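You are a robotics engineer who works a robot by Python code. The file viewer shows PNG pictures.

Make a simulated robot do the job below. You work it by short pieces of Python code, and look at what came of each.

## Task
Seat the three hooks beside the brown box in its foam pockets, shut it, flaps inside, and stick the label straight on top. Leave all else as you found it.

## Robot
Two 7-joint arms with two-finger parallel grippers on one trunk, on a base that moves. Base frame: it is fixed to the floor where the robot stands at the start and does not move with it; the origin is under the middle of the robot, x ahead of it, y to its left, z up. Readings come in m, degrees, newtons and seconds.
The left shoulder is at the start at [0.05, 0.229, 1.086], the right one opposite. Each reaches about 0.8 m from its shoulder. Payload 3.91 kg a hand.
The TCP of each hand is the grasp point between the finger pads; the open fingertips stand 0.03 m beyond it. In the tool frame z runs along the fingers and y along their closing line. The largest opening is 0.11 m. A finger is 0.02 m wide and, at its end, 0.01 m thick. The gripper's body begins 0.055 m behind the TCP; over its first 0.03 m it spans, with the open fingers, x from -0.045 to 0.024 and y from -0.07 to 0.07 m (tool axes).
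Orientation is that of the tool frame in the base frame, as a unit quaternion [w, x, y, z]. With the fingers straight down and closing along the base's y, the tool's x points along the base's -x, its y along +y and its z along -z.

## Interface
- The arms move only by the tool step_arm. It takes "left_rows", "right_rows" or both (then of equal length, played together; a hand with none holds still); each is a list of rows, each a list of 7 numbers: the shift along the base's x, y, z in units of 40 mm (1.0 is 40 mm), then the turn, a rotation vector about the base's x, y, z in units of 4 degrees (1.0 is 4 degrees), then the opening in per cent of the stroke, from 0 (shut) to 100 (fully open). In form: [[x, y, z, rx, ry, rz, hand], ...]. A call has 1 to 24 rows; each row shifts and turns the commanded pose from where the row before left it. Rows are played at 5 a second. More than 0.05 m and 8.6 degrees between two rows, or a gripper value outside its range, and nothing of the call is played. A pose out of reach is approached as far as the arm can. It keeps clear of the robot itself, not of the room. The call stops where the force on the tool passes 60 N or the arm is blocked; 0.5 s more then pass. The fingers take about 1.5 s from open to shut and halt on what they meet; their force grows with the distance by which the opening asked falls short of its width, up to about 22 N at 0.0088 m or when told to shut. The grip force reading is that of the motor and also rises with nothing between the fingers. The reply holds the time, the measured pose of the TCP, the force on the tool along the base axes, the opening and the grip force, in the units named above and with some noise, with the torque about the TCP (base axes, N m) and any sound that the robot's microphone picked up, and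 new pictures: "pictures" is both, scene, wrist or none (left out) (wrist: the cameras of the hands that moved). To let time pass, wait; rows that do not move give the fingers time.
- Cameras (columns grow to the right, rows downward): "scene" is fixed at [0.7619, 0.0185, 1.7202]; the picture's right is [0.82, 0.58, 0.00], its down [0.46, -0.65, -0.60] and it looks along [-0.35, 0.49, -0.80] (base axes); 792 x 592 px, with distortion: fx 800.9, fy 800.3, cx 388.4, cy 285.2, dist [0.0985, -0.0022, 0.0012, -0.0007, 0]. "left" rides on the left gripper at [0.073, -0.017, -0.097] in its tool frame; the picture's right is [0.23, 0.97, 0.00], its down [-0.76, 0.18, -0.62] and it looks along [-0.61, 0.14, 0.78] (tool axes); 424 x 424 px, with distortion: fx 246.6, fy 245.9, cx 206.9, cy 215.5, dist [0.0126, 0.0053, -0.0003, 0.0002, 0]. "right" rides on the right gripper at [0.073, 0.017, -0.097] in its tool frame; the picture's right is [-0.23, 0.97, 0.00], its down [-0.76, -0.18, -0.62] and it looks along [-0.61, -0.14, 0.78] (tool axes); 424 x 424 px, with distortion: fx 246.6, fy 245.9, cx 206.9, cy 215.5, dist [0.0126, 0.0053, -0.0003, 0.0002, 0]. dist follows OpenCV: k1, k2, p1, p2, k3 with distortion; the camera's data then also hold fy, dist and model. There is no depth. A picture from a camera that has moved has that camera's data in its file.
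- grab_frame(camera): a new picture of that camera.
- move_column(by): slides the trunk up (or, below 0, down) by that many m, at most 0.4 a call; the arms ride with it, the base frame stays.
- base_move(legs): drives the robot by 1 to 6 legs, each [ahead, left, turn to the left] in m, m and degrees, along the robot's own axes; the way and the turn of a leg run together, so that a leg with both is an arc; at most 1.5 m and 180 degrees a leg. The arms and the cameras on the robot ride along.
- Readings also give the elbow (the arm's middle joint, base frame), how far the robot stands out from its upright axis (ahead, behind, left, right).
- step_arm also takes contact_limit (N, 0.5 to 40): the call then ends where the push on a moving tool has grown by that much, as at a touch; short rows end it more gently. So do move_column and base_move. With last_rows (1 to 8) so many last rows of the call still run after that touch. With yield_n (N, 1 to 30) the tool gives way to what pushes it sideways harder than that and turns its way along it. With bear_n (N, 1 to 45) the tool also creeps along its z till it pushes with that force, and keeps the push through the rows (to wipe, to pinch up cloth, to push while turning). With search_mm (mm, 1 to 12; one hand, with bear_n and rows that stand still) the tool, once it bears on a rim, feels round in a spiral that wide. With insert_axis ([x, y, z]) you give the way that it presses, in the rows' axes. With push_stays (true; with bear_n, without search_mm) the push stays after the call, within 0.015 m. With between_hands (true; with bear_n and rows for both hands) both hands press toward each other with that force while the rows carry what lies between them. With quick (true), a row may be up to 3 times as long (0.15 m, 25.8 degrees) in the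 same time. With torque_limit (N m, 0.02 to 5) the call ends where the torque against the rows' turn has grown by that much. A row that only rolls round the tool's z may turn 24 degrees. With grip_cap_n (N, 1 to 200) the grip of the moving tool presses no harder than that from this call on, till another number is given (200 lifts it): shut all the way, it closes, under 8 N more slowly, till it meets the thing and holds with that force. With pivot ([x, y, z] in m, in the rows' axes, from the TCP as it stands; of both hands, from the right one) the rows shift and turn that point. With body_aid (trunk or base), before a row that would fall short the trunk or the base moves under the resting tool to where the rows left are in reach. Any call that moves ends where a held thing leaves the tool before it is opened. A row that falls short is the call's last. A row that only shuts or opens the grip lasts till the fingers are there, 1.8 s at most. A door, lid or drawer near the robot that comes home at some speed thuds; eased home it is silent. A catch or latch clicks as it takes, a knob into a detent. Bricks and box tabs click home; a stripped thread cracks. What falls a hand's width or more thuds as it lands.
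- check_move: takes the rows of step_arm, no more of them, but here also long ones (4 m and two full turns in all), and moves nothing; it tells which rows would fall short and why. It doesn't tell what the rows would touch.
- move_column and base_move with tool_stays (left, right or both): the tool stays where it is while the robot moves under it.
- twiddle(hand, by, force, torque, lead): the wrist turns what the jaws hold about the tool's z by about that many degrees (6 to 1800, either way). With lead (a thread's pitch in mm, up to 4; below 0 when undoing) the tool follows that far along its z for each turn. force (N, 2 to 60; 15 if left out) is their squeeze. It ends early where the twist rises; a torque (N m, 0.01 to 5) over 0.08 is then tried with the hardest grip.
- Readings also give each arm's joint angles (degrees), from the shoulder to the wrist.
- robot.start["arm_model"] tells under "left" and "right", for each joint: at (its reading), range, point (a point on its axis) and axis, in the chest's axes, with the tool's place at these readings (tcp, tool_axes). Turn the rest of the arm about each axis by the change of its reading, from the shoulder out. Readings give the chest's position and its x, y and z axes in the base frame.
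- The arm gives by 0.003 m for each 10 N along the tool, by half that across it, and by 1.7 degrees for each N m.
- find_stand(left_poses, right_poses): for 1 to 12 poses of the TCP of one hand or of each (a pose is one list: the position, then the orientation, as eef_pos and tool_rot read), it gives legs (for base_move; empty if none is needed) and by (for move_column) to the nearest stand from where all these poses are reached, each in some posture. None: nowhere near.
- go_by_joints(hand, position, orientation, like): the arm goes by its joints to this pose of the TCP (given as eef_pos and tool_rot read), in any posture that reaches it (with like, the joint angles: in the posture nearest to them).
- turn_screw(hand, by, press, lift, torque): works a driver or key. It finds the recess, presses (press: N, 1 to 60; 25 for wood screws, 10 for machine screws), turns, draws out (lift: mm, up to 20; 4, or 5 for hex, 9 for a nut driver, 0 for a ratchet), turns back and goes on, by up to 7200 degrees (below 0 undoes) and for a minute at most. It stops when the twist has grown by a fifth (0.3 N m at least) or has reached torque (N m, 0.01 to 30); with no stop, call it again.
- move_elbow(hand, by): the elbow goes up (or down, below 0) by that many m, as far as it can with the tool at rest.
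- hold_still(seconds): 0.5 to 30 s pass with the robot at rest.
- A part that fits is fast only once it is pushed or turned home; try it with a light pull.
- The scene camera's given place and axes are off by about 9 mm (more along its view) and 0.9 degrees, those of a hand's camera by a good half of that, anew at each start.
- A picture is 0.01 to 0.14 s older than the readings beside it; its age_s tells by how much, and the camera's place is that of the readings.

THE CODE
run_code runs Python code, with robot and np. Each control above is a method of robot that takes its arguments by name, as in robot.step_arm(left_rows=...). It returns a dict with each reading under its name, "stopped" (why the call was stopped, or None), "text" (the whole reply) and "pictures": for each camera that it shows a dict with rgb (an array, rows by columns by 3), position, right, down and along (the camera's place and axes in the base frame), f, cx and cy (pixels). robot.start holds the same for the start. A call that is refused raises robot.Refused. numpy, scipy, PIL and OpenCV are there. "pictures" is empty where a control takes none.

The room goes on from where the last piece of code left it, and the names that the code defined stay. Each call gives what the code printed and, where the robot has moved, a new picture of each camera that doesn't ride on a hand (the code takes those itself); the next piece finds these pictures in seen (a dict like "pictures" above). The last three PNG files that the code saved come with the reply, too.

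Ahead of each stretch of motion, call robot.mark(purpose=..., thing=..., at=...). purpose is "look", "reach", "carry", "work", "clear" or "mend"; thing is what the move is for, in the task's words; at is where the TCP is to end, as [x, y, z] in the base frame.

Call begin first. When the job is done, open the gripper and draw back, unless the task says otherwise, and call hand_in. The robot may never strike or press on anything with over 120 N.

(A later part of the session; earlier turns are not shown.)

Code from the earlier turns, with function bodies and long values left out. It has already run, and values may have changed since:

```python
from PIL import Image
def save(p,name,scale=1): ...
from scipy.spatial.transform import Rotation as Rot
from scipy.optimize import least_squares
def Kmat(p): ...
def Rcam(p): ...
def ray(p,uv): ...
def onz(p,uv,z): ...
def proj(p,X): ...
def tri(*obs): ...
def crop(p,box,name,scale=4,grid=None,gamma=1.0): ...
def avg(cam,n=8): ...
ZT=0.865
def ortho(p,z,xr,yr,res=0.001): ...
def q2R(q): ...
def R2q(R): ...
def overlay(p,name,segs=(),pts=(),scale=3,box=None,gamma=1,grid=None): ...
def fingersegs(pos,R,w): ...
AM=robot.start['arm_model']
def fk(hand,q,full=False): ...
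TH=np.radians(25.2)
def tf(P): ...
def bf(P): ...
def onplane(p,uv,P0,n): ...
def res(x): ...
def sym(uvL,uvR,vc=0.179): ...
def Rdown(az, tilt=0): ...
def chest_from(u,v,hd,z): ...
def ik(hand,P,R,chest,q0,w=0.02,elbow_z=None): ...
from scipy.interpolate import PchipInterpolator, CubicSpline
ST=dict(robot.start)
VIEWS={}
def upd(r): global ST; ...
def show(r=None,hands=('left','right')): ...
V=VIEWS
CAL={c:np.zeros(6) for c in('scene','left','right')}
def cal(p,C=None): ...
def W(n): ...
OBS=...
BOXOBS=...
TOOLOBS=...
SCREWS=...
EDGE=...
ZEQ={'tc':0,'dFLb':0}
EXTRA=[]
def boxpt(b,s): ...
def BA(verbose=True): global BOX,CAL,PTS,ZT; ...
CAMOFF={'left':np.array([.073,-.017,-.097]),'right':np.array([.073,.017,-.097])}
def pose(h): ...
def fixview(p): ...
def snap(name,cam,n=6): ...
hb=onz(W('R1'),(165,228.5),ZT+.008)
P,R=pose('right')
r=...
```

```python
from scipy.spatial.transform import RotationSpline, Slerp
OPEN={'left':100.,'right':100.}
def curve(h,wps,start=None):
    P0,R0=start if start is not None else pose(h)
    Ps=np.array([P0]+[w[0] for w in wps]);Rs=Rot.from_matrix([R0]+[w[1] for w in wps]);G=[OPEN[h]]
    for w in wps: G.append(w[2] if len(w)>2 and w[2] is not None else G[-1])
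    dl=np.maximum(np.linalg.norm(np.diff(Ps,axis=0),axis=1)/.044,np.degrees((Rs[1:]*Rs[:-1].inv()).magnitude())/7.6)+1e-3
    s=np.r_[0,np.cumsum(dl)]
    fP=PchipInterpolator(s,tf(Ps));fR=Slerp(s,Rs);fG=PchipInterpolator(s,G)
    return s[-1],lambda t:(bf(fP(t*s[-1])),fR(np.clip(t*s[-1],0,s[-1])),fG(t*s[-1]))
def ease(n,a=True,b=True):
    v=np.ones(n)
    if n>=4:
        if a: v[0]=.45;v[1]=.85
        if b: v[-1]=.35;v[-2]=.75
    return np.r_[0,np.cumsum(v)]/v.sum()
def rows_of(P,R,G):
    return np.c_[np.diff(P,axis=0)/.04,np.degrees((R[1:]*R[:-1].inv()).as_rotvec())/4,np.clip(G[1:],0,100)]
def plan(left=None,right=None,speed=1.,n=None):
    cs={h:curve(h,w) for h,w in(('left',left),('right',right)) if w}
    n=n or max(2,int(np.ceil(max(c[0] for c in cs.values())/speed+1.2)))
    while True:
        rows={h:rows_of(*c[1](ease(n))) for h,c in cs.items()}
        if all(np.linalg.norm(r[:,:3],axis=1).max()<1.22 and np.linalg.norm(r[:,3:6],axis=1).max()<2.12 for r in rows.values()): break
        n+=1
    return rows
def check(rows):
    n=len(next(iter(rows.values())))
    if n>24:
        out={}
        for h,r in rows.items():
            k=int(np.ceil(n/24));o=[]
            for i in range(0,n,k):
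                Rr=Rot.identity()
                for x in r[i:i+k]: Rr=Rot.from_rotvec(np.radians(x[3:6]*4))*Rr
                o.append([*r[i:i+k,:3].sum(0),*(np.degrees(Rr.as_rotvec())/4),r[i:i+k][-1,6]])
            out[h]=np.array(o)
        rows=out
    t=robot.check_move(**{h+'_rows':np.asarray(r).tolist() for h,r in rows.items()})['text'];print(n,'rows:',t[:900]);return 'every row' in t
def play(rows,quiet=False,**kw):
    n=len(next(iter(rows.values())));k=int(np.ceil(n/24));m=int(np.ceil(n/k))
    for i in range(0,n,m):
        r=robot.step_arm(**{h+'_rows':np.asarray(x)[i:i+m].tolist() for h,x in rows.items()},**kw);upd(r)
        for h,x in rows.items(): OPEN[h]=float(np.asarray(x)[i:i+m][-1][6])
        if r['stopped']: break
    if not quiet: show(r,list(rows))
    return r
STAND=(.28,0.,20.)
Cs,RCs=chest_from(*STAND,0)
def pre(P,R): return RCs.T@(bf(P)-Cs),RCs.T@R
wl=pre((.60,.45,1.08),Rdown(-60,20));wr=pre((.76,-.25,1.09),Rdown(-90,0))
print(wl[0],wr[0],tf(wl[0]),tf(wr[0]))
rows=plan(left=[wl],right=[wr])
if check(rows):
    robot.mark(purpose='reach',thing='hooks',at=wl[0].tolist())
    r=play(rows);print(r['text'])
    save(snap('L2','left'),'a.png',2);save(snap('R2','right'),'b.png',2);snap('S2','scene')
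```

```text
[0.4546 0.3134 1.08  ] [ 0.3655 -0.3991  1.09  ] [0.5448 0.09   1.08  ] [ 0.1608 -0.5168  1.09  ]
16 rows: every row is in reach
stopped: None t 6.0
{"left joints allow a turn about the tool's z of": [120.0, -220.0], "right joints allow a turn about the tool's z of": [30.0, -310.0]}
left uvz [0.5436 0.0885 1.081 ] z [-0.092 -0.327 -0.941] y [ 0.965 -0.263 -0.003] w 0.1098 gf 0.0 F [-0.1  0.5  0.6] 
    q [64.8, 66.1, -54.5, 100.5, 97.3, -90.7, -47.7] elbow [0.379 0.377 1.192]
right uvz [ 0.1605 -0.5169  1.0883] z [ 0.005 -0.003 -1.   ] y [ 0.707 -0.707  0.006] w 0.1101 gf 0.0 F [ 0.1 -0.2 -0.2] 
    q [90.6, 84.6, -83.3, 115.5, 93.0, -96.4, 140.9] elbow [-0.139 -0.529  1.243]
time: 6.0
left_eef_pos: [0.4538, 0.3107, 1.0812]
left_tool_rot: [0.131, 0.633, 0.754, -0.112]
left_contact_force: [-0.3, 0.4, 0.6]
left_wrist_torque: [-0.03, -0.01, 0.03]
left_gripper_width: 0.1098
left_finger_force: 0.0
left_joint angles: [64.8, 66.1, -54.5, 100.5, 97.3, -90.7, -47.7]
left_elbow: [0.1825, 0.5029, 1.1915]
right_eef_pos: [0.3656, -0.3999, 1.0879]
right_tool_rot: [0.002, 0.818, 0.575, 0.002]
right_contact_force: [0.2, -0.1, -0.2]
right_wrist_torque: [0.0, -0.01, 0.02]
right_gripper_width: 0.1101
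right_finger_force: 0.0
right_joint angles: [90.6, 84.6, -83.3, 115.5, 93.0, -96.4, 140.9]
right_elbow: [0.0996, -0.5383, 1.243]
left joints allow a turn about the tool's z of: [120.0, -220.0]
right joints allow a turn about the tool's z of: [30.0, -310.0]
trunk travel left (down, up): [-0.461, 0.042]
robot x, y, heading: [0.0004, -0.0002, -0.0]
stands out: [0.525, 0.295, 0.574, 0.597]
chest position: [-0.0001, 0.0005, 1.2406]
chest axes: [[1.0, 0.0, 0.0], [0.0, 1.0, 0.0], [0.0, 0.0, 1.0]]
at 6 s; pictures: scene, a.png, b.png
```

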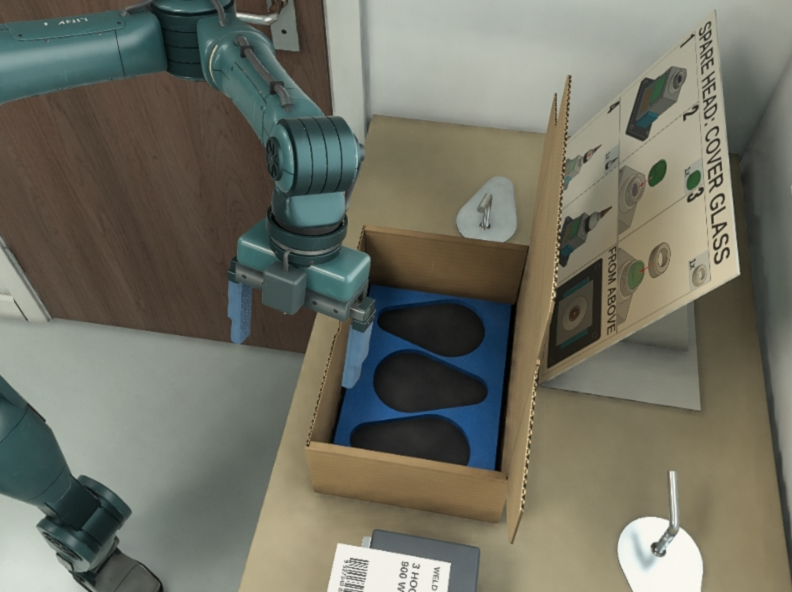

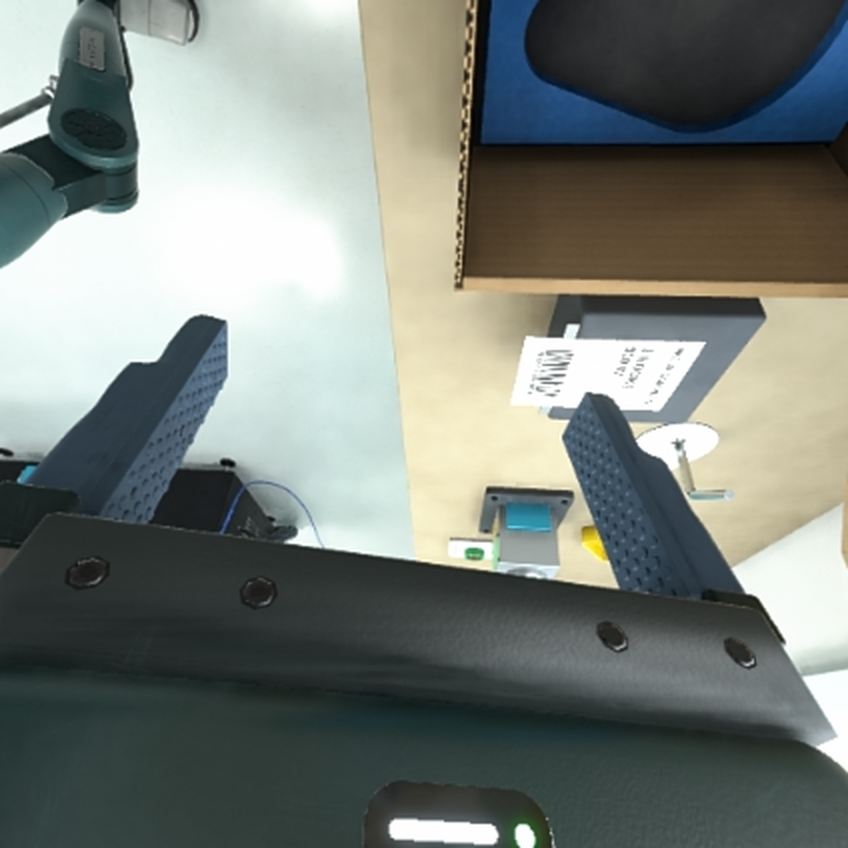

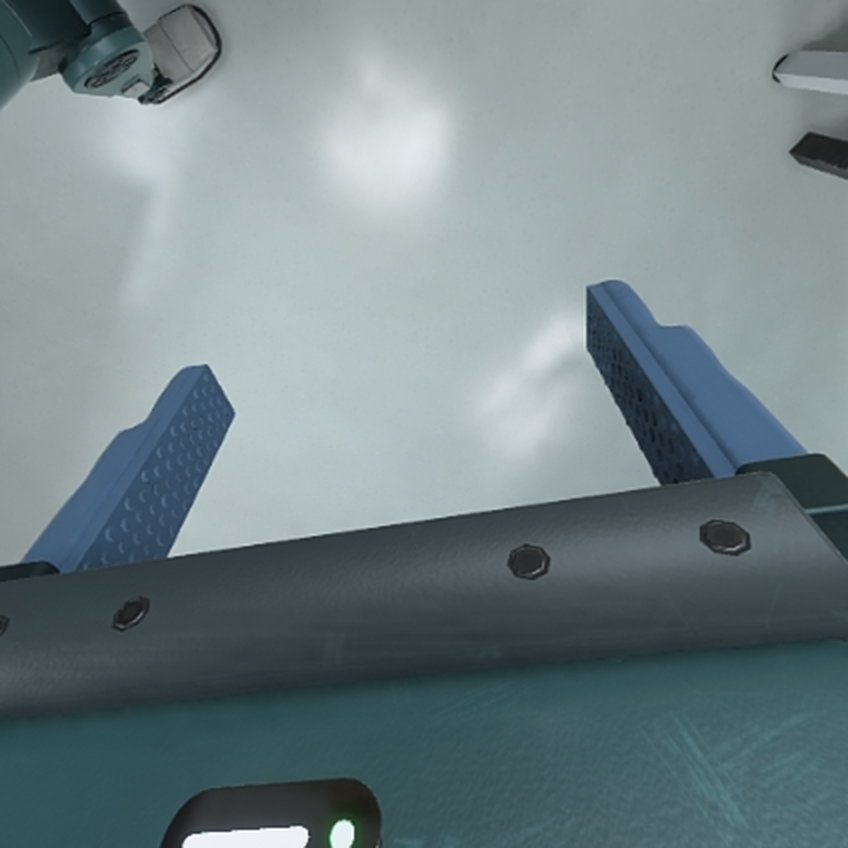

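```python
crop(V['L2'],(215,120,395,300),'a.png',6,10)
P,R,w=V['S2']['hands']['left']
overlay(W('S2'),'b.png',fingersegs(P,R,.11),box=(215,200,395,400),scale=6,grid=10)
crop(V['S2'],(320,515,490,592),'c.png',7,10)
```

```text
at 6 s; pictures: a.png, b.png, c.png
```

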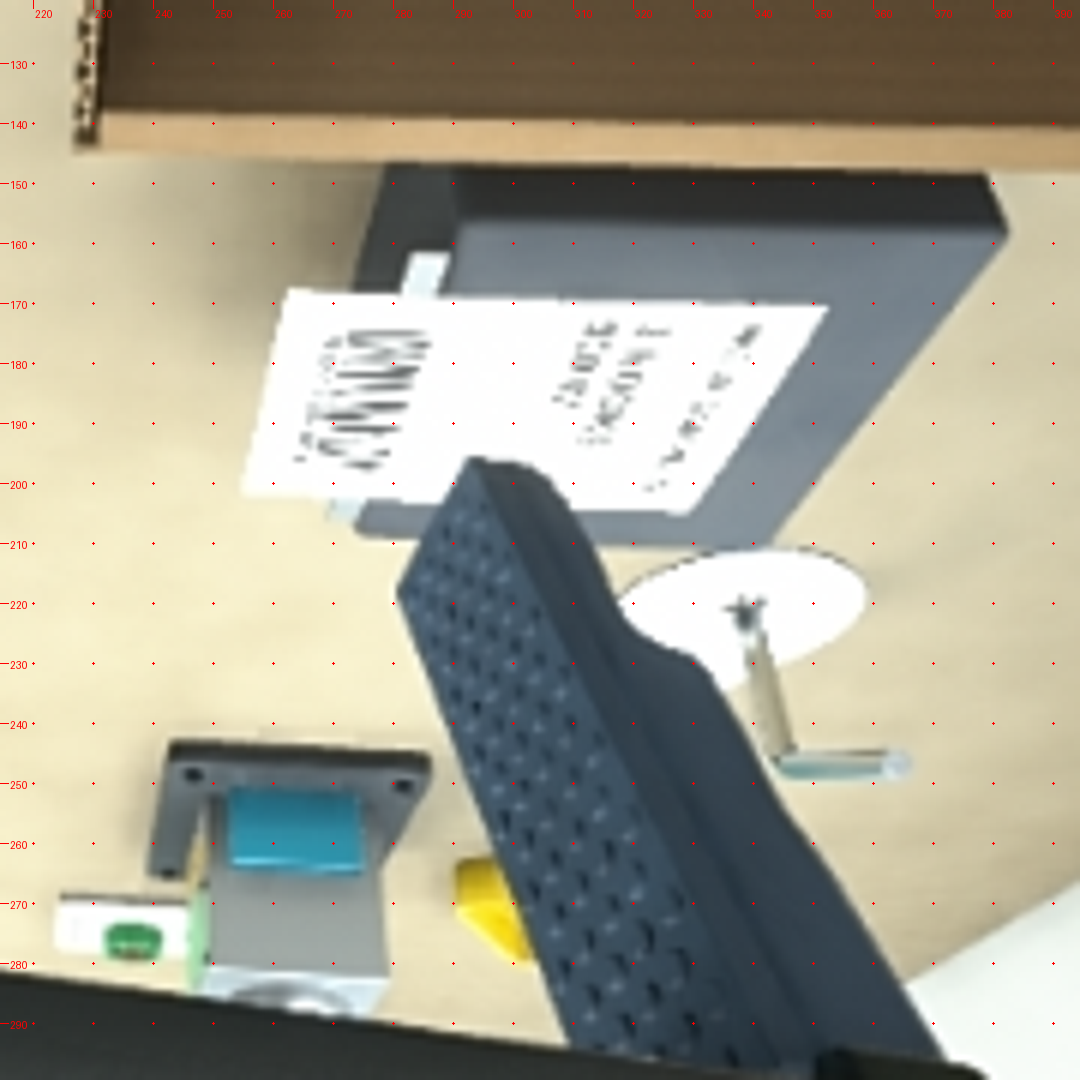

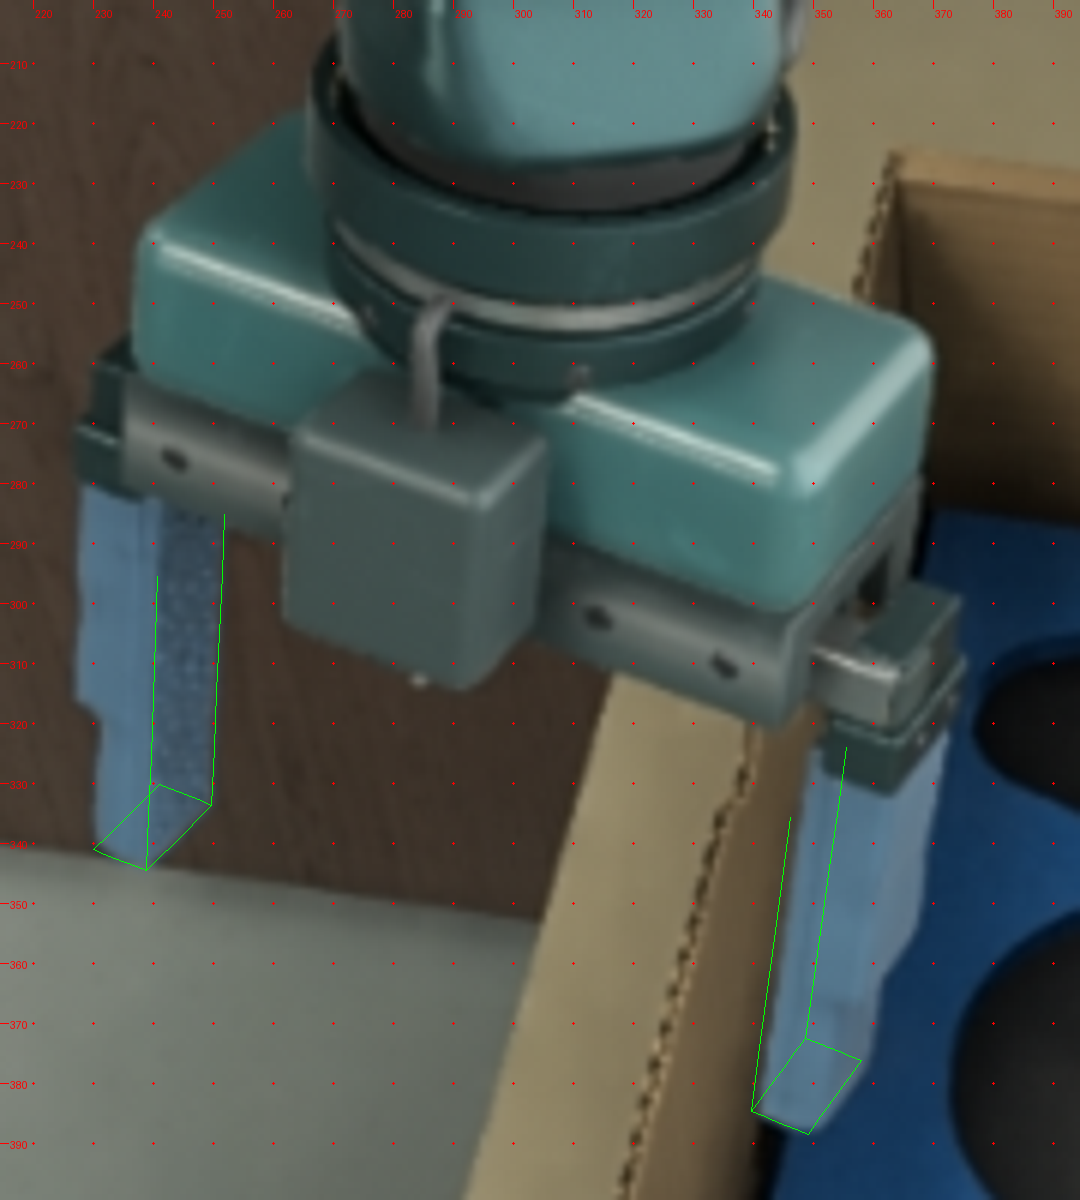

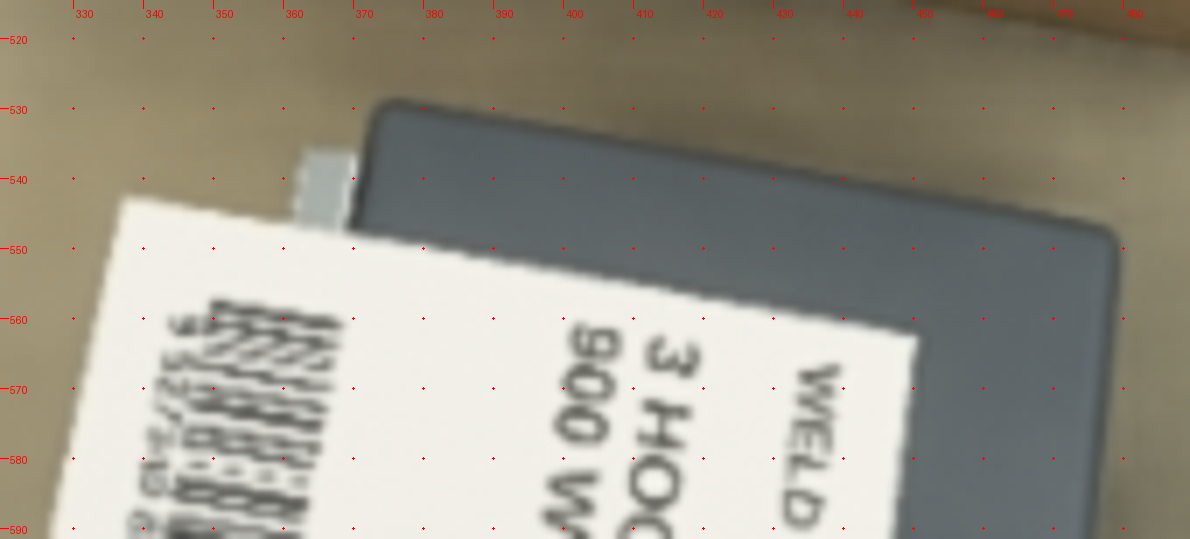

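```python
OBS['labFL'].update(L2=(262.5,167.8),S0=(337.1,542.5));OBS['labBL'].update(L2=(352.7,170.7),S0=(450.6,562.7))
OBS['dFL'].update(L2=(290.5,156.3));OBS['dBL'].update(L2=(383.5,158))
OBS['hs1']={'L2':(246.7,248.7),'R1':(169,221)};OBS['hs2']={'L2':(281.7,250.5),'R1':(196.2,245)};OBS['hs3']={'L2':(242.5,265),'R1':(130.6,244.7)}
OBS['h3b']={'L2':(338.5,221),'R1':(268.6,237)};OBS['htop']={'L2':(248.5,280.7),'R1':(159.7,255)}
BOXOBS.append(('L2',(-1,-1,1),(226.7,145)))
TOOLOBS+=[('S2','left',(-.01,-.055,.03),(239.3,344)),('S2','left',(.01,-.055,.03),(249.7,333.3)),('S2','left',(-.01,.055,.03),(340.7,385))]
EDGE+=[('L2',(179.5,2)),('L2',(207,276))]
BA()
print('h3',tf(onplane(W('L2'),(345,247),PTS['h3b'],bf([0,1,0]))),tf(onz(W('L2'),(364,247),PTS['h1t'][2])))
print('lab',tf(onz(W('L2'),[(254.7,201.5),(329,205)],PTS['labFL'][2])))
th=np.radians(STAND[2])+TH
Vm=np.array([[np.sin(th),-(1-np.cos(th))],[1-np.cos(th),np.sin(th)]])/th
al=np.linalg.solve(Vm,Cs[:2]);print(al)
robot.mark(purpose='reach',thing='hooks',at=bf([.60,.45,1.08]).tolist())
r=robot.base_move(legs=[[al[0],al[1],np.degrees(th)]]);show(r);print(r['robot x, y, heading'],tf(r['chest position']))
save(snap('L3','left'),'a.png',2);save(snap('R3','right'),'b.png',2);snap('S3','scene');
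```

```text
scene [-0.49  0.11  1.05] [ 5.3 -0.2 -3.6]
left [0.38 0.15 0.27] [ 1.3 -4.6 -8. ]
right [-0.26  0.03 -0.55] [5.9 1.  0.8]
box [ 0.6603  0.1847 -0.0156  0.209   0.3078  0.1177  0.8394] sd [0.0008 0.0009 0.0032 0.0012 0.0015 0.0017 0.0014] screws [ 0.0231 -0.063   0.0451  0.0247] edge [0.4992 0.0156]
tc [0.5099 0.674  0.839 ]
h1b [0.7107 0.463  0.8405]
h1k [0.7117 0.4621 0.9039]
h1t [0.7022 0.414  0.9283]
labFL [ 0.6006 -0.0447  0.9138]
labBL [ 0.7153 -0.0465  0.9142]
dFL [ 0.6333 -0.0248  0.9128]
dBL [ 0.7423 -0.0259  0.9121]
dFLb [ 0.6344 -0.0246  0.8393]
hs1 [ 0.6138 -0.4327  0.8494]
hs2 [ 0.7093 -0.4325  0.8503]
hs3 [ 0.6118 -0.5596  0.8484]
h3b [ 0.803  -0.2837  0.8411]
htop [ 0.6201 -0.4502  0.9355]
h3 [ 0.8033 -0.2837  0.9055] [ 0.8123 -0.2348  0.9283]
lab [[ 0.5992 -0.1209  0.9138]
 [ 0.7137 -0.1243  0.9138]]
[0.2871 0.013 ]
stopped: None t 8.5
left uvz [0.5996 0.4513 1.0813] z [ 0.17  -0.294 -0.941] y [ 0.862  0.506 -0.002] w 0.1098 gf 0.1 F [-0.3 -0.2 -0.4] 
    q [64.8, 66.2, -54.4, 100.6, 97.4, -90.7, -47.7] elbow [0.278 0.536 1.188]
right uvz [ 0.7635 -0.2455  1.09  ] z [ 0.004  0.    -1.   ] y [1.    0.014 0.004] w 0.1101 gf 0.2 F [-0.5 -0.4 -0.3] 
    q [90.7, 84.5, -83.3, 115.5, 93.0, -96.5, 140.8] elbow [ 0.561 -0.471  1.243]
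[0.2556, 0.1211, 45.8] [0.2817 0.0006 1.2408]
at 9 s; pictures: scene, a.png, b.png
```

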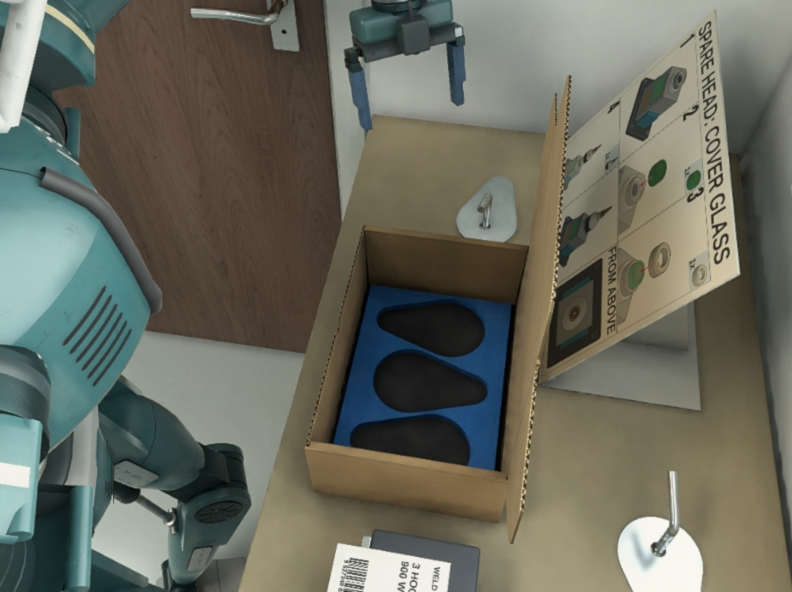

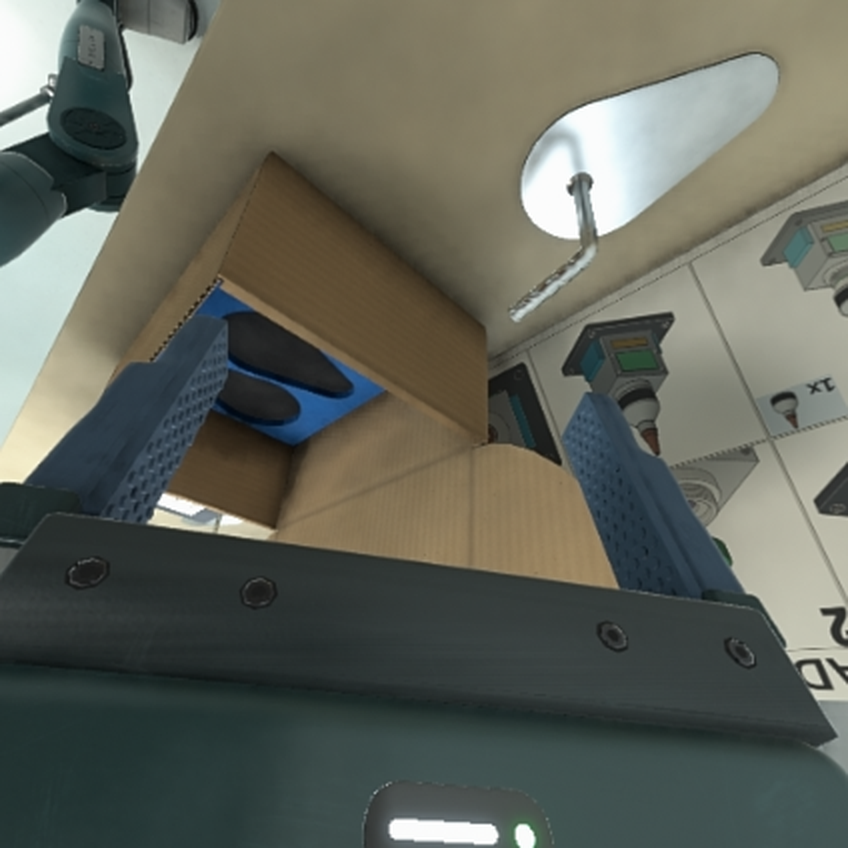

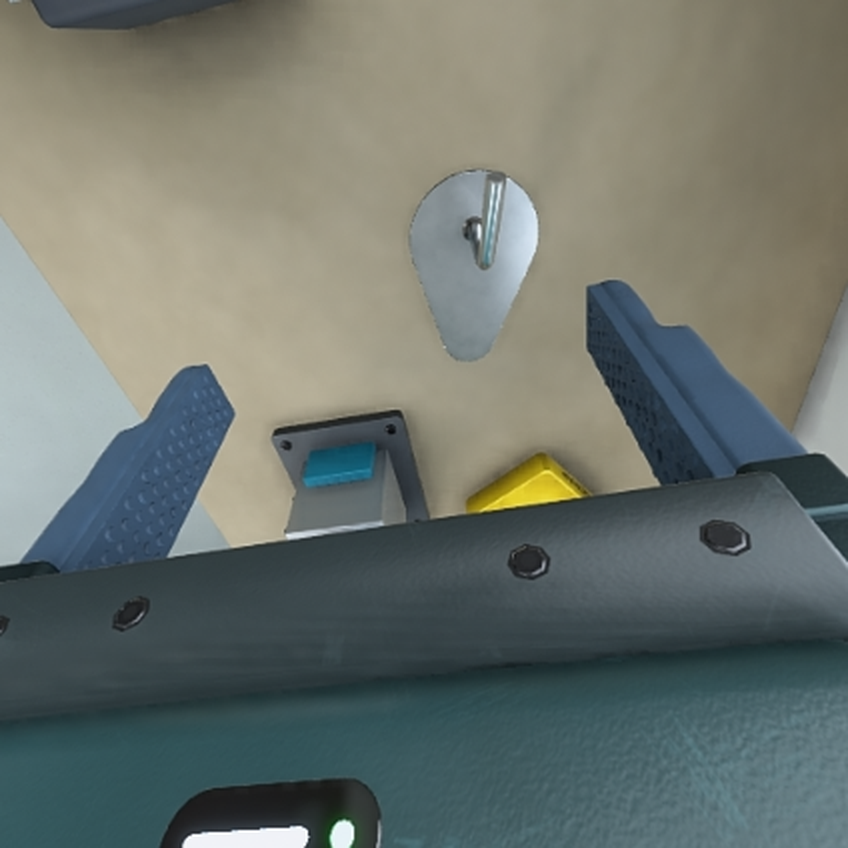

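```python
def boxsegs(b=None):
    b=BOX if b is None else b
    c=[(-1,-1),(1,-1),(1,1),(-1,1),(-1,-1)]
    return [[boxpt(b,(*x,z)) for x in c] for z in (0,1)]+[[boxpt(b,(*x,0)),boxpt(b,(*x,1))] for x in c[:4]]
overlay(W('L3'),'a.png',[],list(PTS.values())+[boxpt(BOX,(i,j,k)) for i in(-1,1) for j in(-1,1) for k in(0,1)],box=(90,10,400,300),scale=4,grid=10)
overlay(W('R3'),'b.png',[],list(PTS.values()),box=(120,70,290,280),scale=5,grid=10)
P,R,w=V['S3']['hands']['left']
overlay(W('S3'),'c.png',fingersegs(P,R,.11),box=(330,0,480,140),scale=6,grid=10)
for v in('L3','R3'):
    print(v,{n:proj(W(v),PTS[n]).round(1).tolist() for n in (['h1b','h1k','h1t'] if v=='L3' else ['h3b','hs1','hs2'])})
```

```text
L3 {'h1b': [290.4, 90.4], 'h1k': [295.9, 123.7], 'h1t': [256.8, 156.2]}
R3 {'h3b': [237.2, 115.2], 'hs1': [143.9, 223.2], 'hs2': [195.5, 214.8]}
at 9 s; pictures: a.png, b.png, c.png
```

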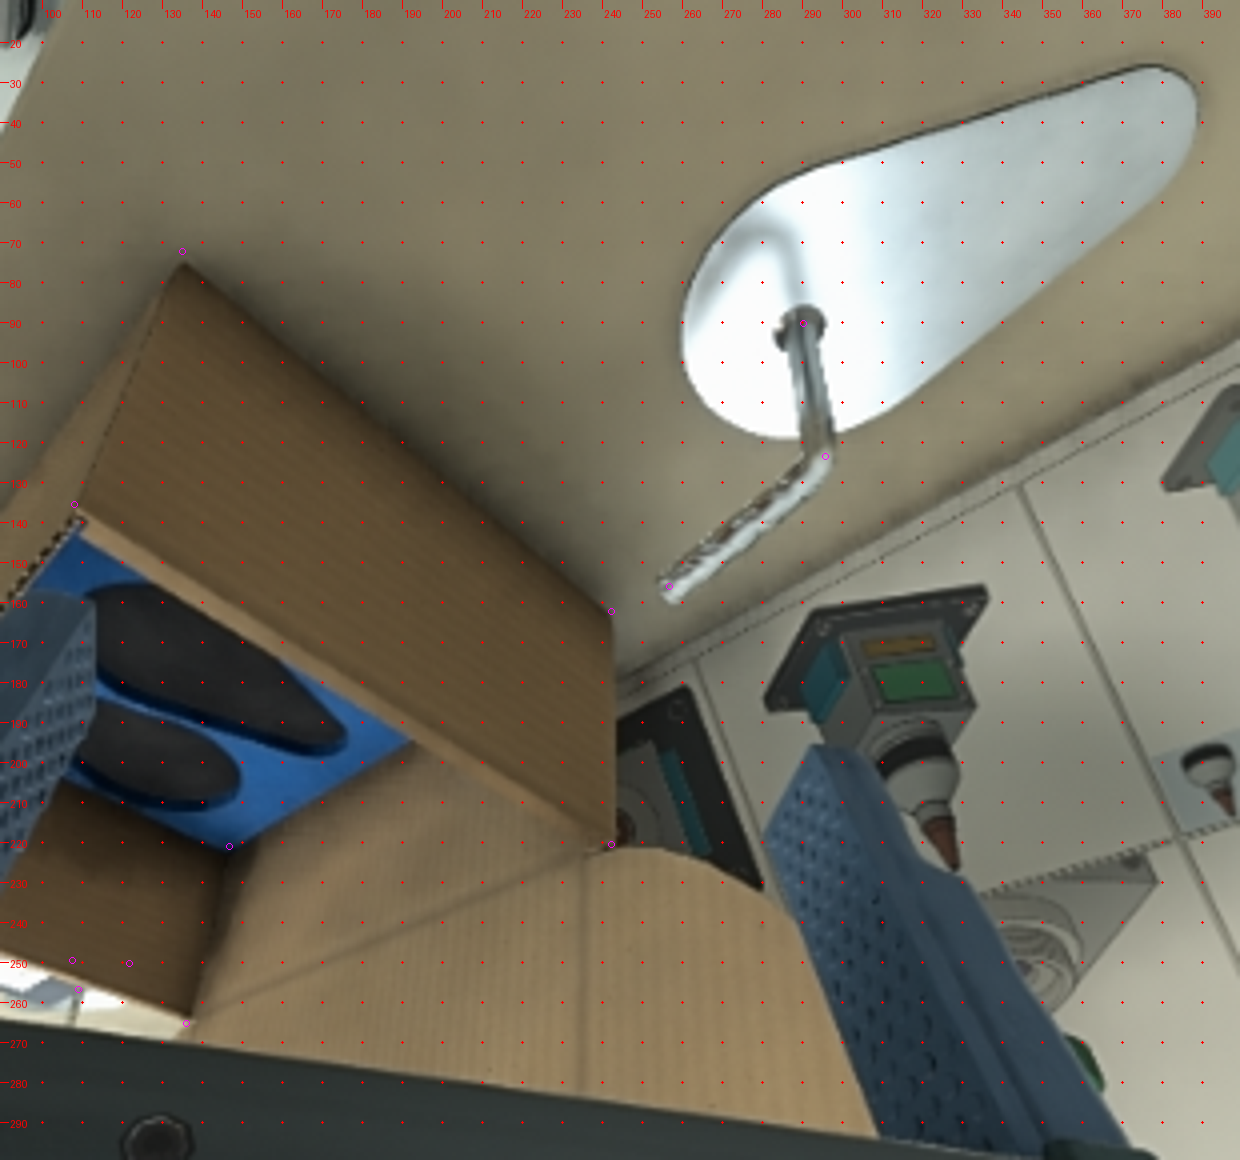

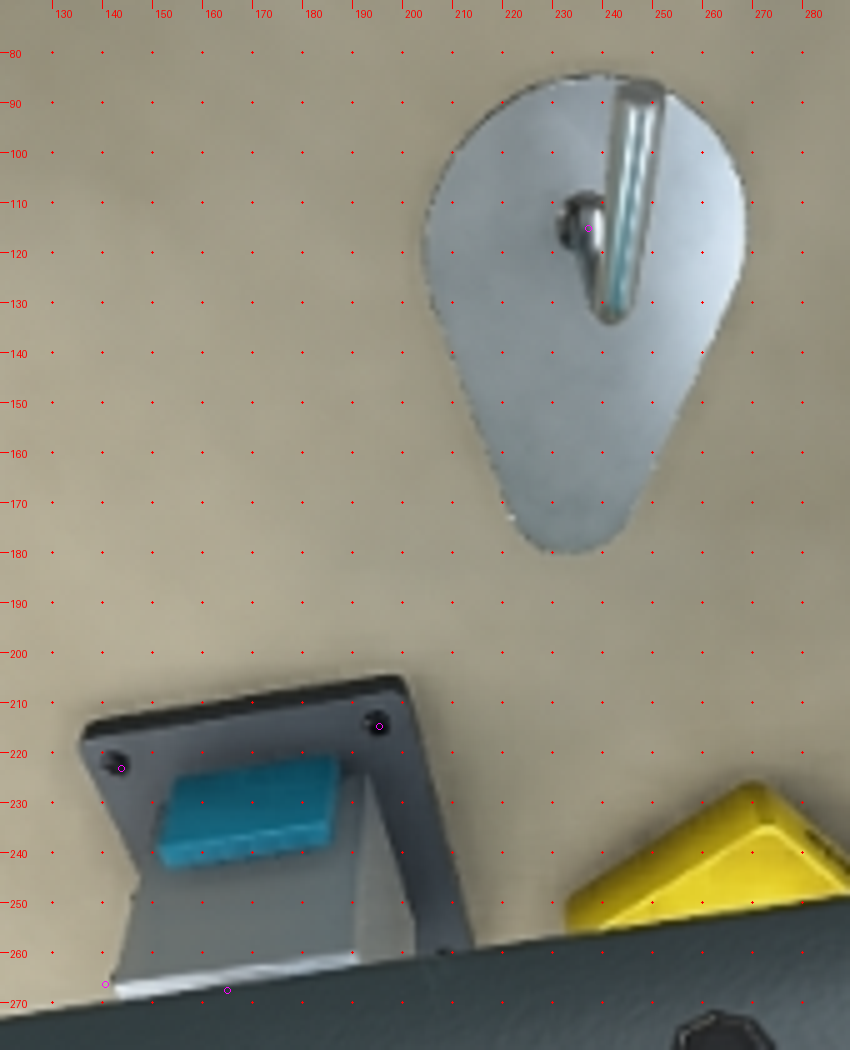

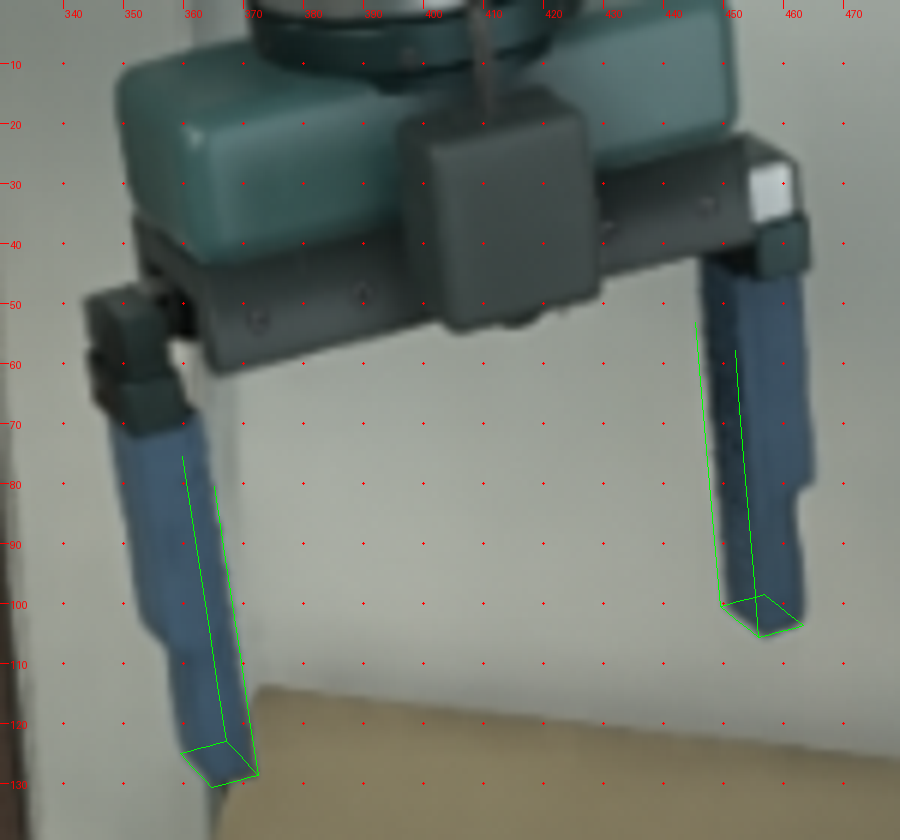

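```python
OBS['h1b']['L3']=(289.5,91);OBS['h1k']['L3']=(295,123.7);OBS['h1t']['L3']=(255.8,157)
OBS['h3b']['R3']=(236.7,114);OBS['hs1']['R3']=(143,222.2);OBS['hs2']['R3']=(195.1,214.2)
OBS['h3t']={'R3':(247.8,88),'L2':(364,247)};OBS['h3k']={'R3':(242,130.5),'L2':(345,247)}
BOXOBS+=[('L3',(-1,1,0),(135,74.5)),('L3',(1,1,0),(242.7,163)),('L3',(-1,1,1),(108,137.3)),('L3',(1,1,1),(243.5,220.5))]
TOOLOBS+=[('S3','left',(-.01,-.055,.03),(372.7,128.7)),('S3','left',(-.01,.055,.03),(456.5,105.7)),('S3','left',(.01,.055,.03),(450.3,100.3))]
BA()
from scipy.ndimage import map_coordinates, gaussian_filter
def tear(x,z,n=120):
    u,v,a,R,r,L=x
    b=np.arccos((R-r)/L);k=n//6
    t1=np.linspace(b,2*np.pi-b,3*k);t2=np.linspace(-b,b,k);s=np.linspace(0,1,k+2)[1:-1,None]
    A=R*np.c_[np.cos(t1),np.sin(t1)];B=r*np.c_[np.cos(t2),np.sin(t2)]+[L,0]
    Q=np.r_[A,A[-1]*(1-s)+B[0]*s,B,B[-1]*(1-s)+A[0]*s]
    c,sn=np.cos(a),np.sin(a);Q=Q@np.array([[c,sn],[-sn,c]])+[u,v]
    return bf(np.c_[Q,np.full(len(Q),z)])
def edges(p,X,img,rng=4,sign=0,thr=2):
    uv=proj(p,X);t=np.roll(uv,-1,0)-np.roll(uv,1,0);n=np.c_[t[:,1],-t[:,0]];n/=np.linalg.norm(n,axis=1)[:,None]
    if np.mean(np.sum(n*(uv-uv.mean(0)),1))<0:n=-n
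    s=np.arange(-rng,rng+.01,.25);Q=uv[:,None]+n[:,None]*s[None,:,None]
    I=map_coordinates(img,[Q[...,1],Q[...,0]],order=3,mode='nearest');g=np.gradient(I,axis=1)*4
    g=np.abs(g) if sign==0 else g*sign
    k=g.argmax(1);ok=(g.max(1)>thr)&(k>0)&(k<len(s)-1)&(uv[:,0]>3)&(uv[:,1]>3)&(uv[:,0]<img.shape[1]-4)&(uv[:,1]<img.shape[0]-4)
    return uv+n*s[k][:,None],n,ok
def fit(model,x0,views,chan,sign=0,rngs=(6,3,2),thr=2,mask=None):
    # model(x)-> list of outlines ; views: list of (name, [outline idx])
    x=np.array(x0,float)
    for rng in rngs:
        E=[]
        for v,idx in views:
            p=W(v);img=gaussian_filter(chan(p['rgb']),.6)
            for i in idx:
                e,n,ok=edges(p,model(x)[i],img,rng,sign,thr)
                if mask: ok&=mask(v,p,model(x)[i],e)
                E.append((p,i,e,n,ok))
        def f(x):
            M=model(x);return np.concatenate([np.sum((proj(p,M[i])-e)*n,1)[ok] for p,i,e,n,ok in E])
        o=least_squares(f,x,loss='soft_l1',f_scale=.4,x_scale=.01);x=o.x
    print('n',len(o.fun),'med',np.median(np.abs(o.fun)).round(2));return x
blue=lambda a:a[...,2].astype(float)
zp=ZT+.002
for nm,v,c,a in(('h1','L3',PTS['h1b'],79),('h1','S3',PTS['h1b'],79),('h3','R3',PTS['h3b'],-101)):
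    c=tf(c);a=np.radians(a)
    x=fit(lambda x:[tear(x,zp)],[c[0]+.005*np.cos(a),c[1]+.005*np.sin(a),a,.044,.019,.078],[(v,[0])],blue,-1);print(nm,v,x,np.degrees(x[2]));globals()['x_'+nm+v]=x
shape=x_h3R3[3:]
c=tf(onz(W('S3'),(658,549),zp));print('h2b',c)
x_h2=fit(lambda x:[tear(np.r_[x,shape],zp)],[c[0],c[1]-.005,np.radians(-83)],[('S3',[0])],blue,-1);print(x_h2,np.degrees(x_h2[2]))
print('h2',tf(onz(W('S3'),(674,527),PTS['h1k'][2])),tf(onz(W('S3'),(672,470.5),PTS['h1t'][2])))
print('foam corner',tf(tri((W('L3'),(176,194)),(W('S3'),(487,391)))[0]),tf(onz(W('S3'),[(450,327),(410,380),(431,447)],ZT+.017)))
```

```text
scene [-0.44  0.09  1.  ] [ 5.4  0.4 -1.9]
left [0.41 0.14 0.29] [ 1.3 -4.6 -8.5]
right [-0.27  0.12 -0.58] [5.7 1.  0.6]
box [ 0.6604  0.1848 -0.0153  0.2087  0.307   0.1177  0.8399] sd [0.0006 0.0006 0.0023 0.0009 0.001  0.0013 0.0012] screws [ 0.0233 -0.0634  0.0451  0.0247] edge [0.4991 0.0152]
tc [0.5096 0.674  0.8395]
h1b [0.7101 0.4626 0.8414]
h1k [0.711  0.4619 0.9041]
h1t [0.7017 0.4134 0.9292]
labFL [ 0.6007 -0.0441  0.9141]
labBL [ 0.7152 -0.0459  0.9147]
dFL [ 0.6334 -0.0242  0.9131]
dBL [ 0.7421 -0.0253  0.9126]
dFLb [ 0.6343 -0.0241  0.8398]
hs1 [ 0.6137 -0.4309  0.8501]
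hs2 [ 0.7094 -0.4313  0.8507]
hs3 [ 0.612  -0.5586  0.8489]
h3b [ 0.8028 -0.282   0.8419]
htop [ 0.6203 -0.4494  0.9358]
h3t [ 0.8117 -0.2336  0.929 ]
h3k [ 0.8028 -0.2812  0.9065]
  res prior [-0.6  0.1  1.5  0.8  0.1 -0.2  1.   0.4  0.7  0.3 -1.1 -2.1 -0.7  0.3 -1.4  1.4  0.3  0.1]
n 118 med 0.01
h1 L3 [0.7123 0.4694 1.3914 0.0434 0.0196 0.0755] 79.72357079444195
n 114 med 0.12
h1 S3 [0.7121 0.4696 1.3937 0.0436 0.0195 0.0755] 79.85556110715484
n 117 med 0.2
h3 R3 [ 0.8017 -0.2899 -1.7405  0.043   0.0198  0.0716] -99.7257922497181
h2b [0.9344 0.0295 0.8419]
n 69 med 0.27
[ 0.9352  0.022  -1.4613] -83.72407435697752
h2 [0.9349 0.031  0.9041] [0.9294 0.0802 0.9292]
foam corner [0.7373 0.1878 0.8487] [[0.682  0.2691 0.8569]
 [0.6422 0.1837 0.8569]
 [0.6791 0.0995 0.8569]]
at 9 s; pictures: none, as the robot has not moved
```

```python
def pockets(x):
    u,v,a,R,r,L,du,dv,z=x;c,s=np.cos(a),np.sin(a)
    o=[]
    for k,(e,f) in enumerate(((du,dv),(-du,0),(du,-dv))):
        o.append(np.array([u+c*e-s*f,v+s*e+c*f,a+(0 if k==1 else np.pi),R,r,L]))
    return o
def pmodel(x): return [tear(q,x[8]) for q in pockets(x)]
def inbox(p,X,m=.002):
    # point seen through the box's opening
    o=p['position'];z=BOX[6]+BOX[5];Q=tf(X+(o-X)*((z-X[:,2])/(o[2]-X[:,2]))[:,None])
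    return (np.abs(Q[:,0]-BOX[0])<BOX[3]/2-.004-m)&(np.abs(Q[:,1]-BOX[1])<BOX[4]/2-.011-m)
def pmask(v,p,X,e):
    t=np.roll(X,-1,0)-np.roll(X,1,0);n=np.c_[t[:,1],-t[:,0],0*t[:,0]];n/=np.linalg.norm(n,axis=1)[:,None]
    d=p['position']-X;d/=np.linalg.norm(d,axis=1)[:,None]
    ok=inbox(p,X)&(np.sum(n*d,1)>-.03)
    if v=='L3': ok&=e[:,0]>118
    return ok
bl=lambda a:(a[...,2]-a[...,0]).astype(float)
xp=fit(pmodel,[.6606,.184,-.015,.046,.021,.072,.019,.085,ZT+.017],[('S3',[0,1,2]),('L3',[1,2]),('L2',[2])],bl,1,rngs=(6,4,2,2),mask=pmask)
print(xp,xp[8]-ZT);print(np.array(pockets(xp)))
cl=lambda M:[np.r_[m[::2],m[:1]] for m in M]
overlay(W('S3'),'a.png',cl(pmodel(xp)),box=(320,270,520,480),scale=5)
overlay(W('L2'),'b.png',cl(pmodel(xp)),box=(220,0,424,100),scale=5,gamma=.7)
overlay(W('L3'),'b2.png',cl(pmodel(xp)),box=(100,130,304,230),scale=5,gamma=.7)
Image.fromarray(np.r_[np.array(Image.open('b.png')),np.array(Image.open('b2.png'))]).save('b.png')
import os;os.remove('b2.png')
overlay(W('R3'),'c.png',cl([tear(x_h3R3,zp)]),box=(190,70,290,200),scale=6)
```

```text
n 174 med 0.02
[ 0.6608  0.1843 -0.0157  0.0447  0.0212  0.0754  0.0201  0.0859  0.8559] 0.015955619754754014
[[ 0.6823  0.2699  3.1259  0.0447  0.0212  0.0754]
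 [ 0.6407  0.1846 -0.0157  0.0447  0.0212  0.0754]
 [ 0.6796  0.0981  3.1259  0.0447  0.0212  0.0754]]
at 9 s; pictures: a.png, b.png, c.png
```

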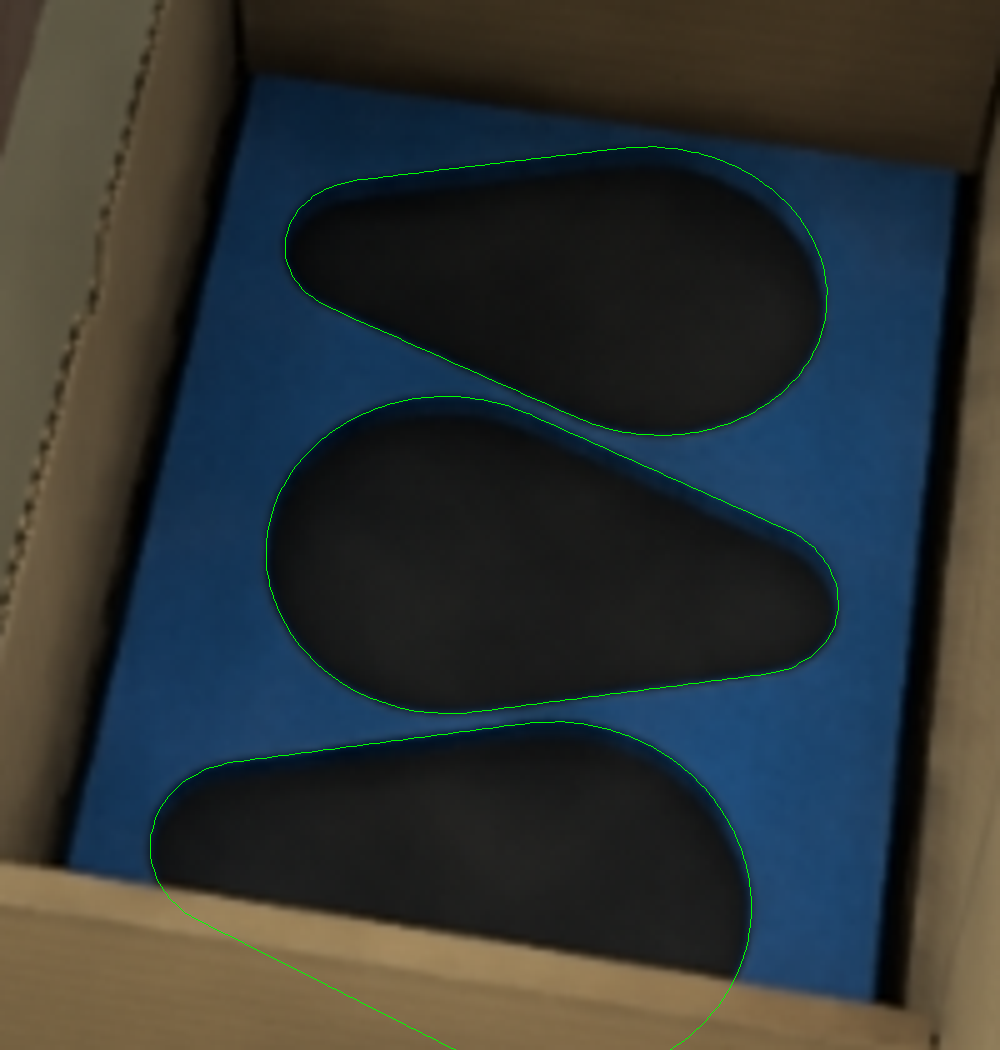

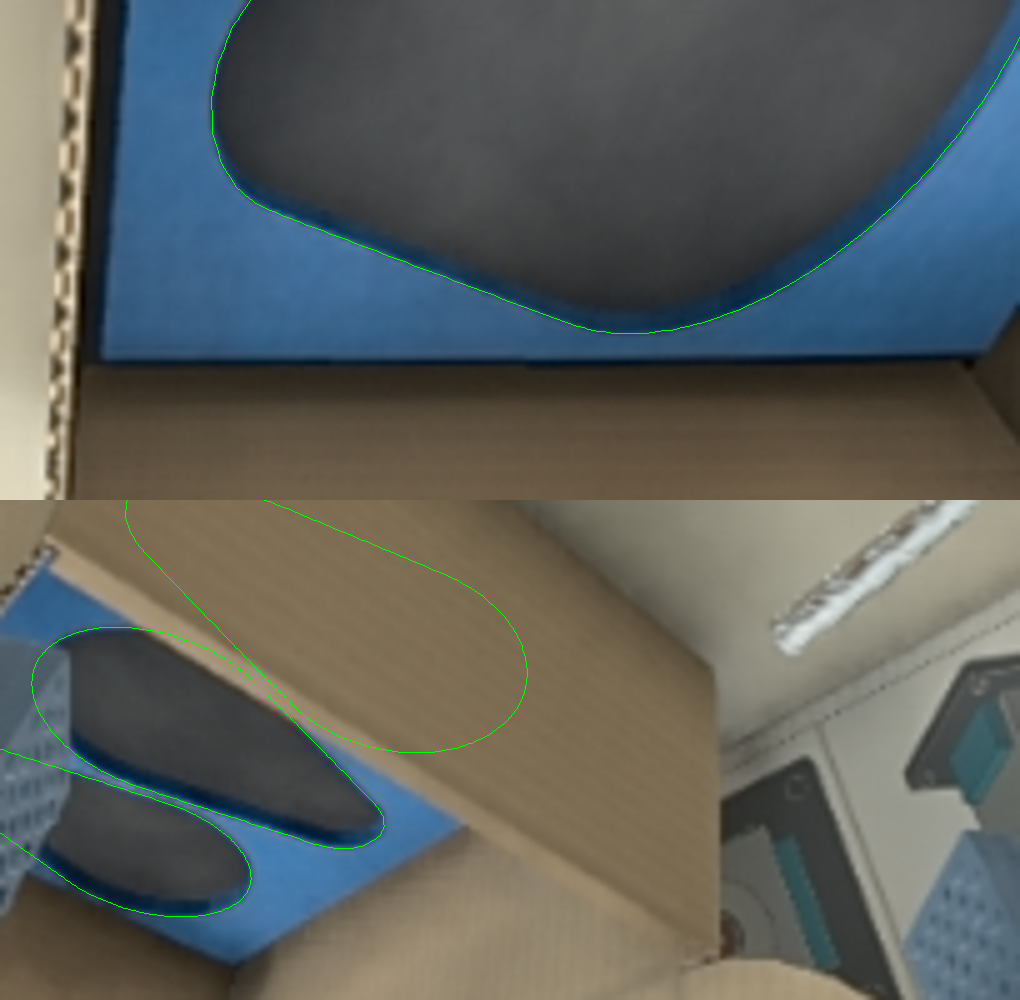

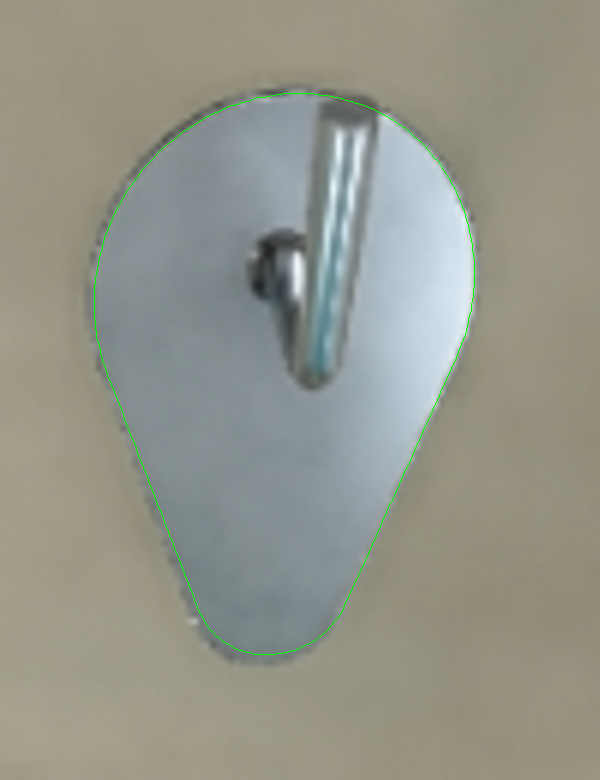

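```python
shape=np.array([.0435,.0196,.0755])
x_h3=fit(lambda x:[tear(np.r_[x,shape],zp)],x_h3R3[:3],[('R3',[0])],bl,-1,rngs=(3,2));print(x_h3,np.degrees(x_h3[2]))
x_h1=x_h1L3[:3]
def hookgrasp(x,face_narrow,tilt,dz,dx):
    a=x[2];d=np.array([np.cos(a),np.sin(a),0])
    bend=bf(np.r_[x[:2],ZT+.0645]-.0075*d)
    R=Rdown(np.degrees(a)+(0 if face_narrow else 180),tilt)
    return bend-R[:,2]*dz+R[:,0]*dx,R
gL=hookgrasp(x_h1,False,18,.0115,-.001);gR=hookgrasp(x_h3,True,0,.002,.004)
print(tf(gL[0]),tf(gR[0]))
rows=plan(left=[(gL[0]-gL[1][:,2]*.075+bf([-.012,0,0]),gL[1],50),(*gL,40)],right=[(gR[0]-gR[1][:,2]*.075,gR[1],50),(*gR,40)],speed=.7)
if check(rows):
    robot.mark(purpose='reach',thing='hooks',at=gL[0].tolist())
    r=play(rows)
    save(snap('L4','left'),'a.png',2);save(snap('R4','right'),'b.png',2);snap('S4','scene')
```

```text
n 120 med 0.04
[ 0.8014 -0.2895 -1.7518] -100.37228899398602
[0.7115 0.4646 0.9156] [ 0.8035 -0.2782  0.9064]
12 rows: every row is in reach
stopped: None t 11.5
{"left joints allow a turn about the tool's z of": [60.0, -280.0], "right joints allow a turn about the tool's z of": [30.0, -310.0]}
left uvz [0.7143 0.4652 0.9153] z [-0.059 -0.306 -0.95 ] y [ 0.984 -0.177 -0.005] w 0.0456 gf 0.0 F [ 0.3 -0.5  0.4] 
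    q [64.6, 32.0, -63.1, 47.6, 83.0, -90.8, -109.6] elbow [0.431 0.462 1.132]
right uvz [ 0.8051 -0.2777  0.9054] z [-0.002 -0.001 -1.   ] y [ 0.983 -0.182 -0.002] w 0.0452 gf 0.0 F [0.1 0.7 0.3] 
    q [69.8, 78.2, -93.3, 98.5, 82.1, -67.9, 142.7] elbow [ 0.586 -0.449  1.208]
at 12 s; pictures: scene, a.png, b.png
```

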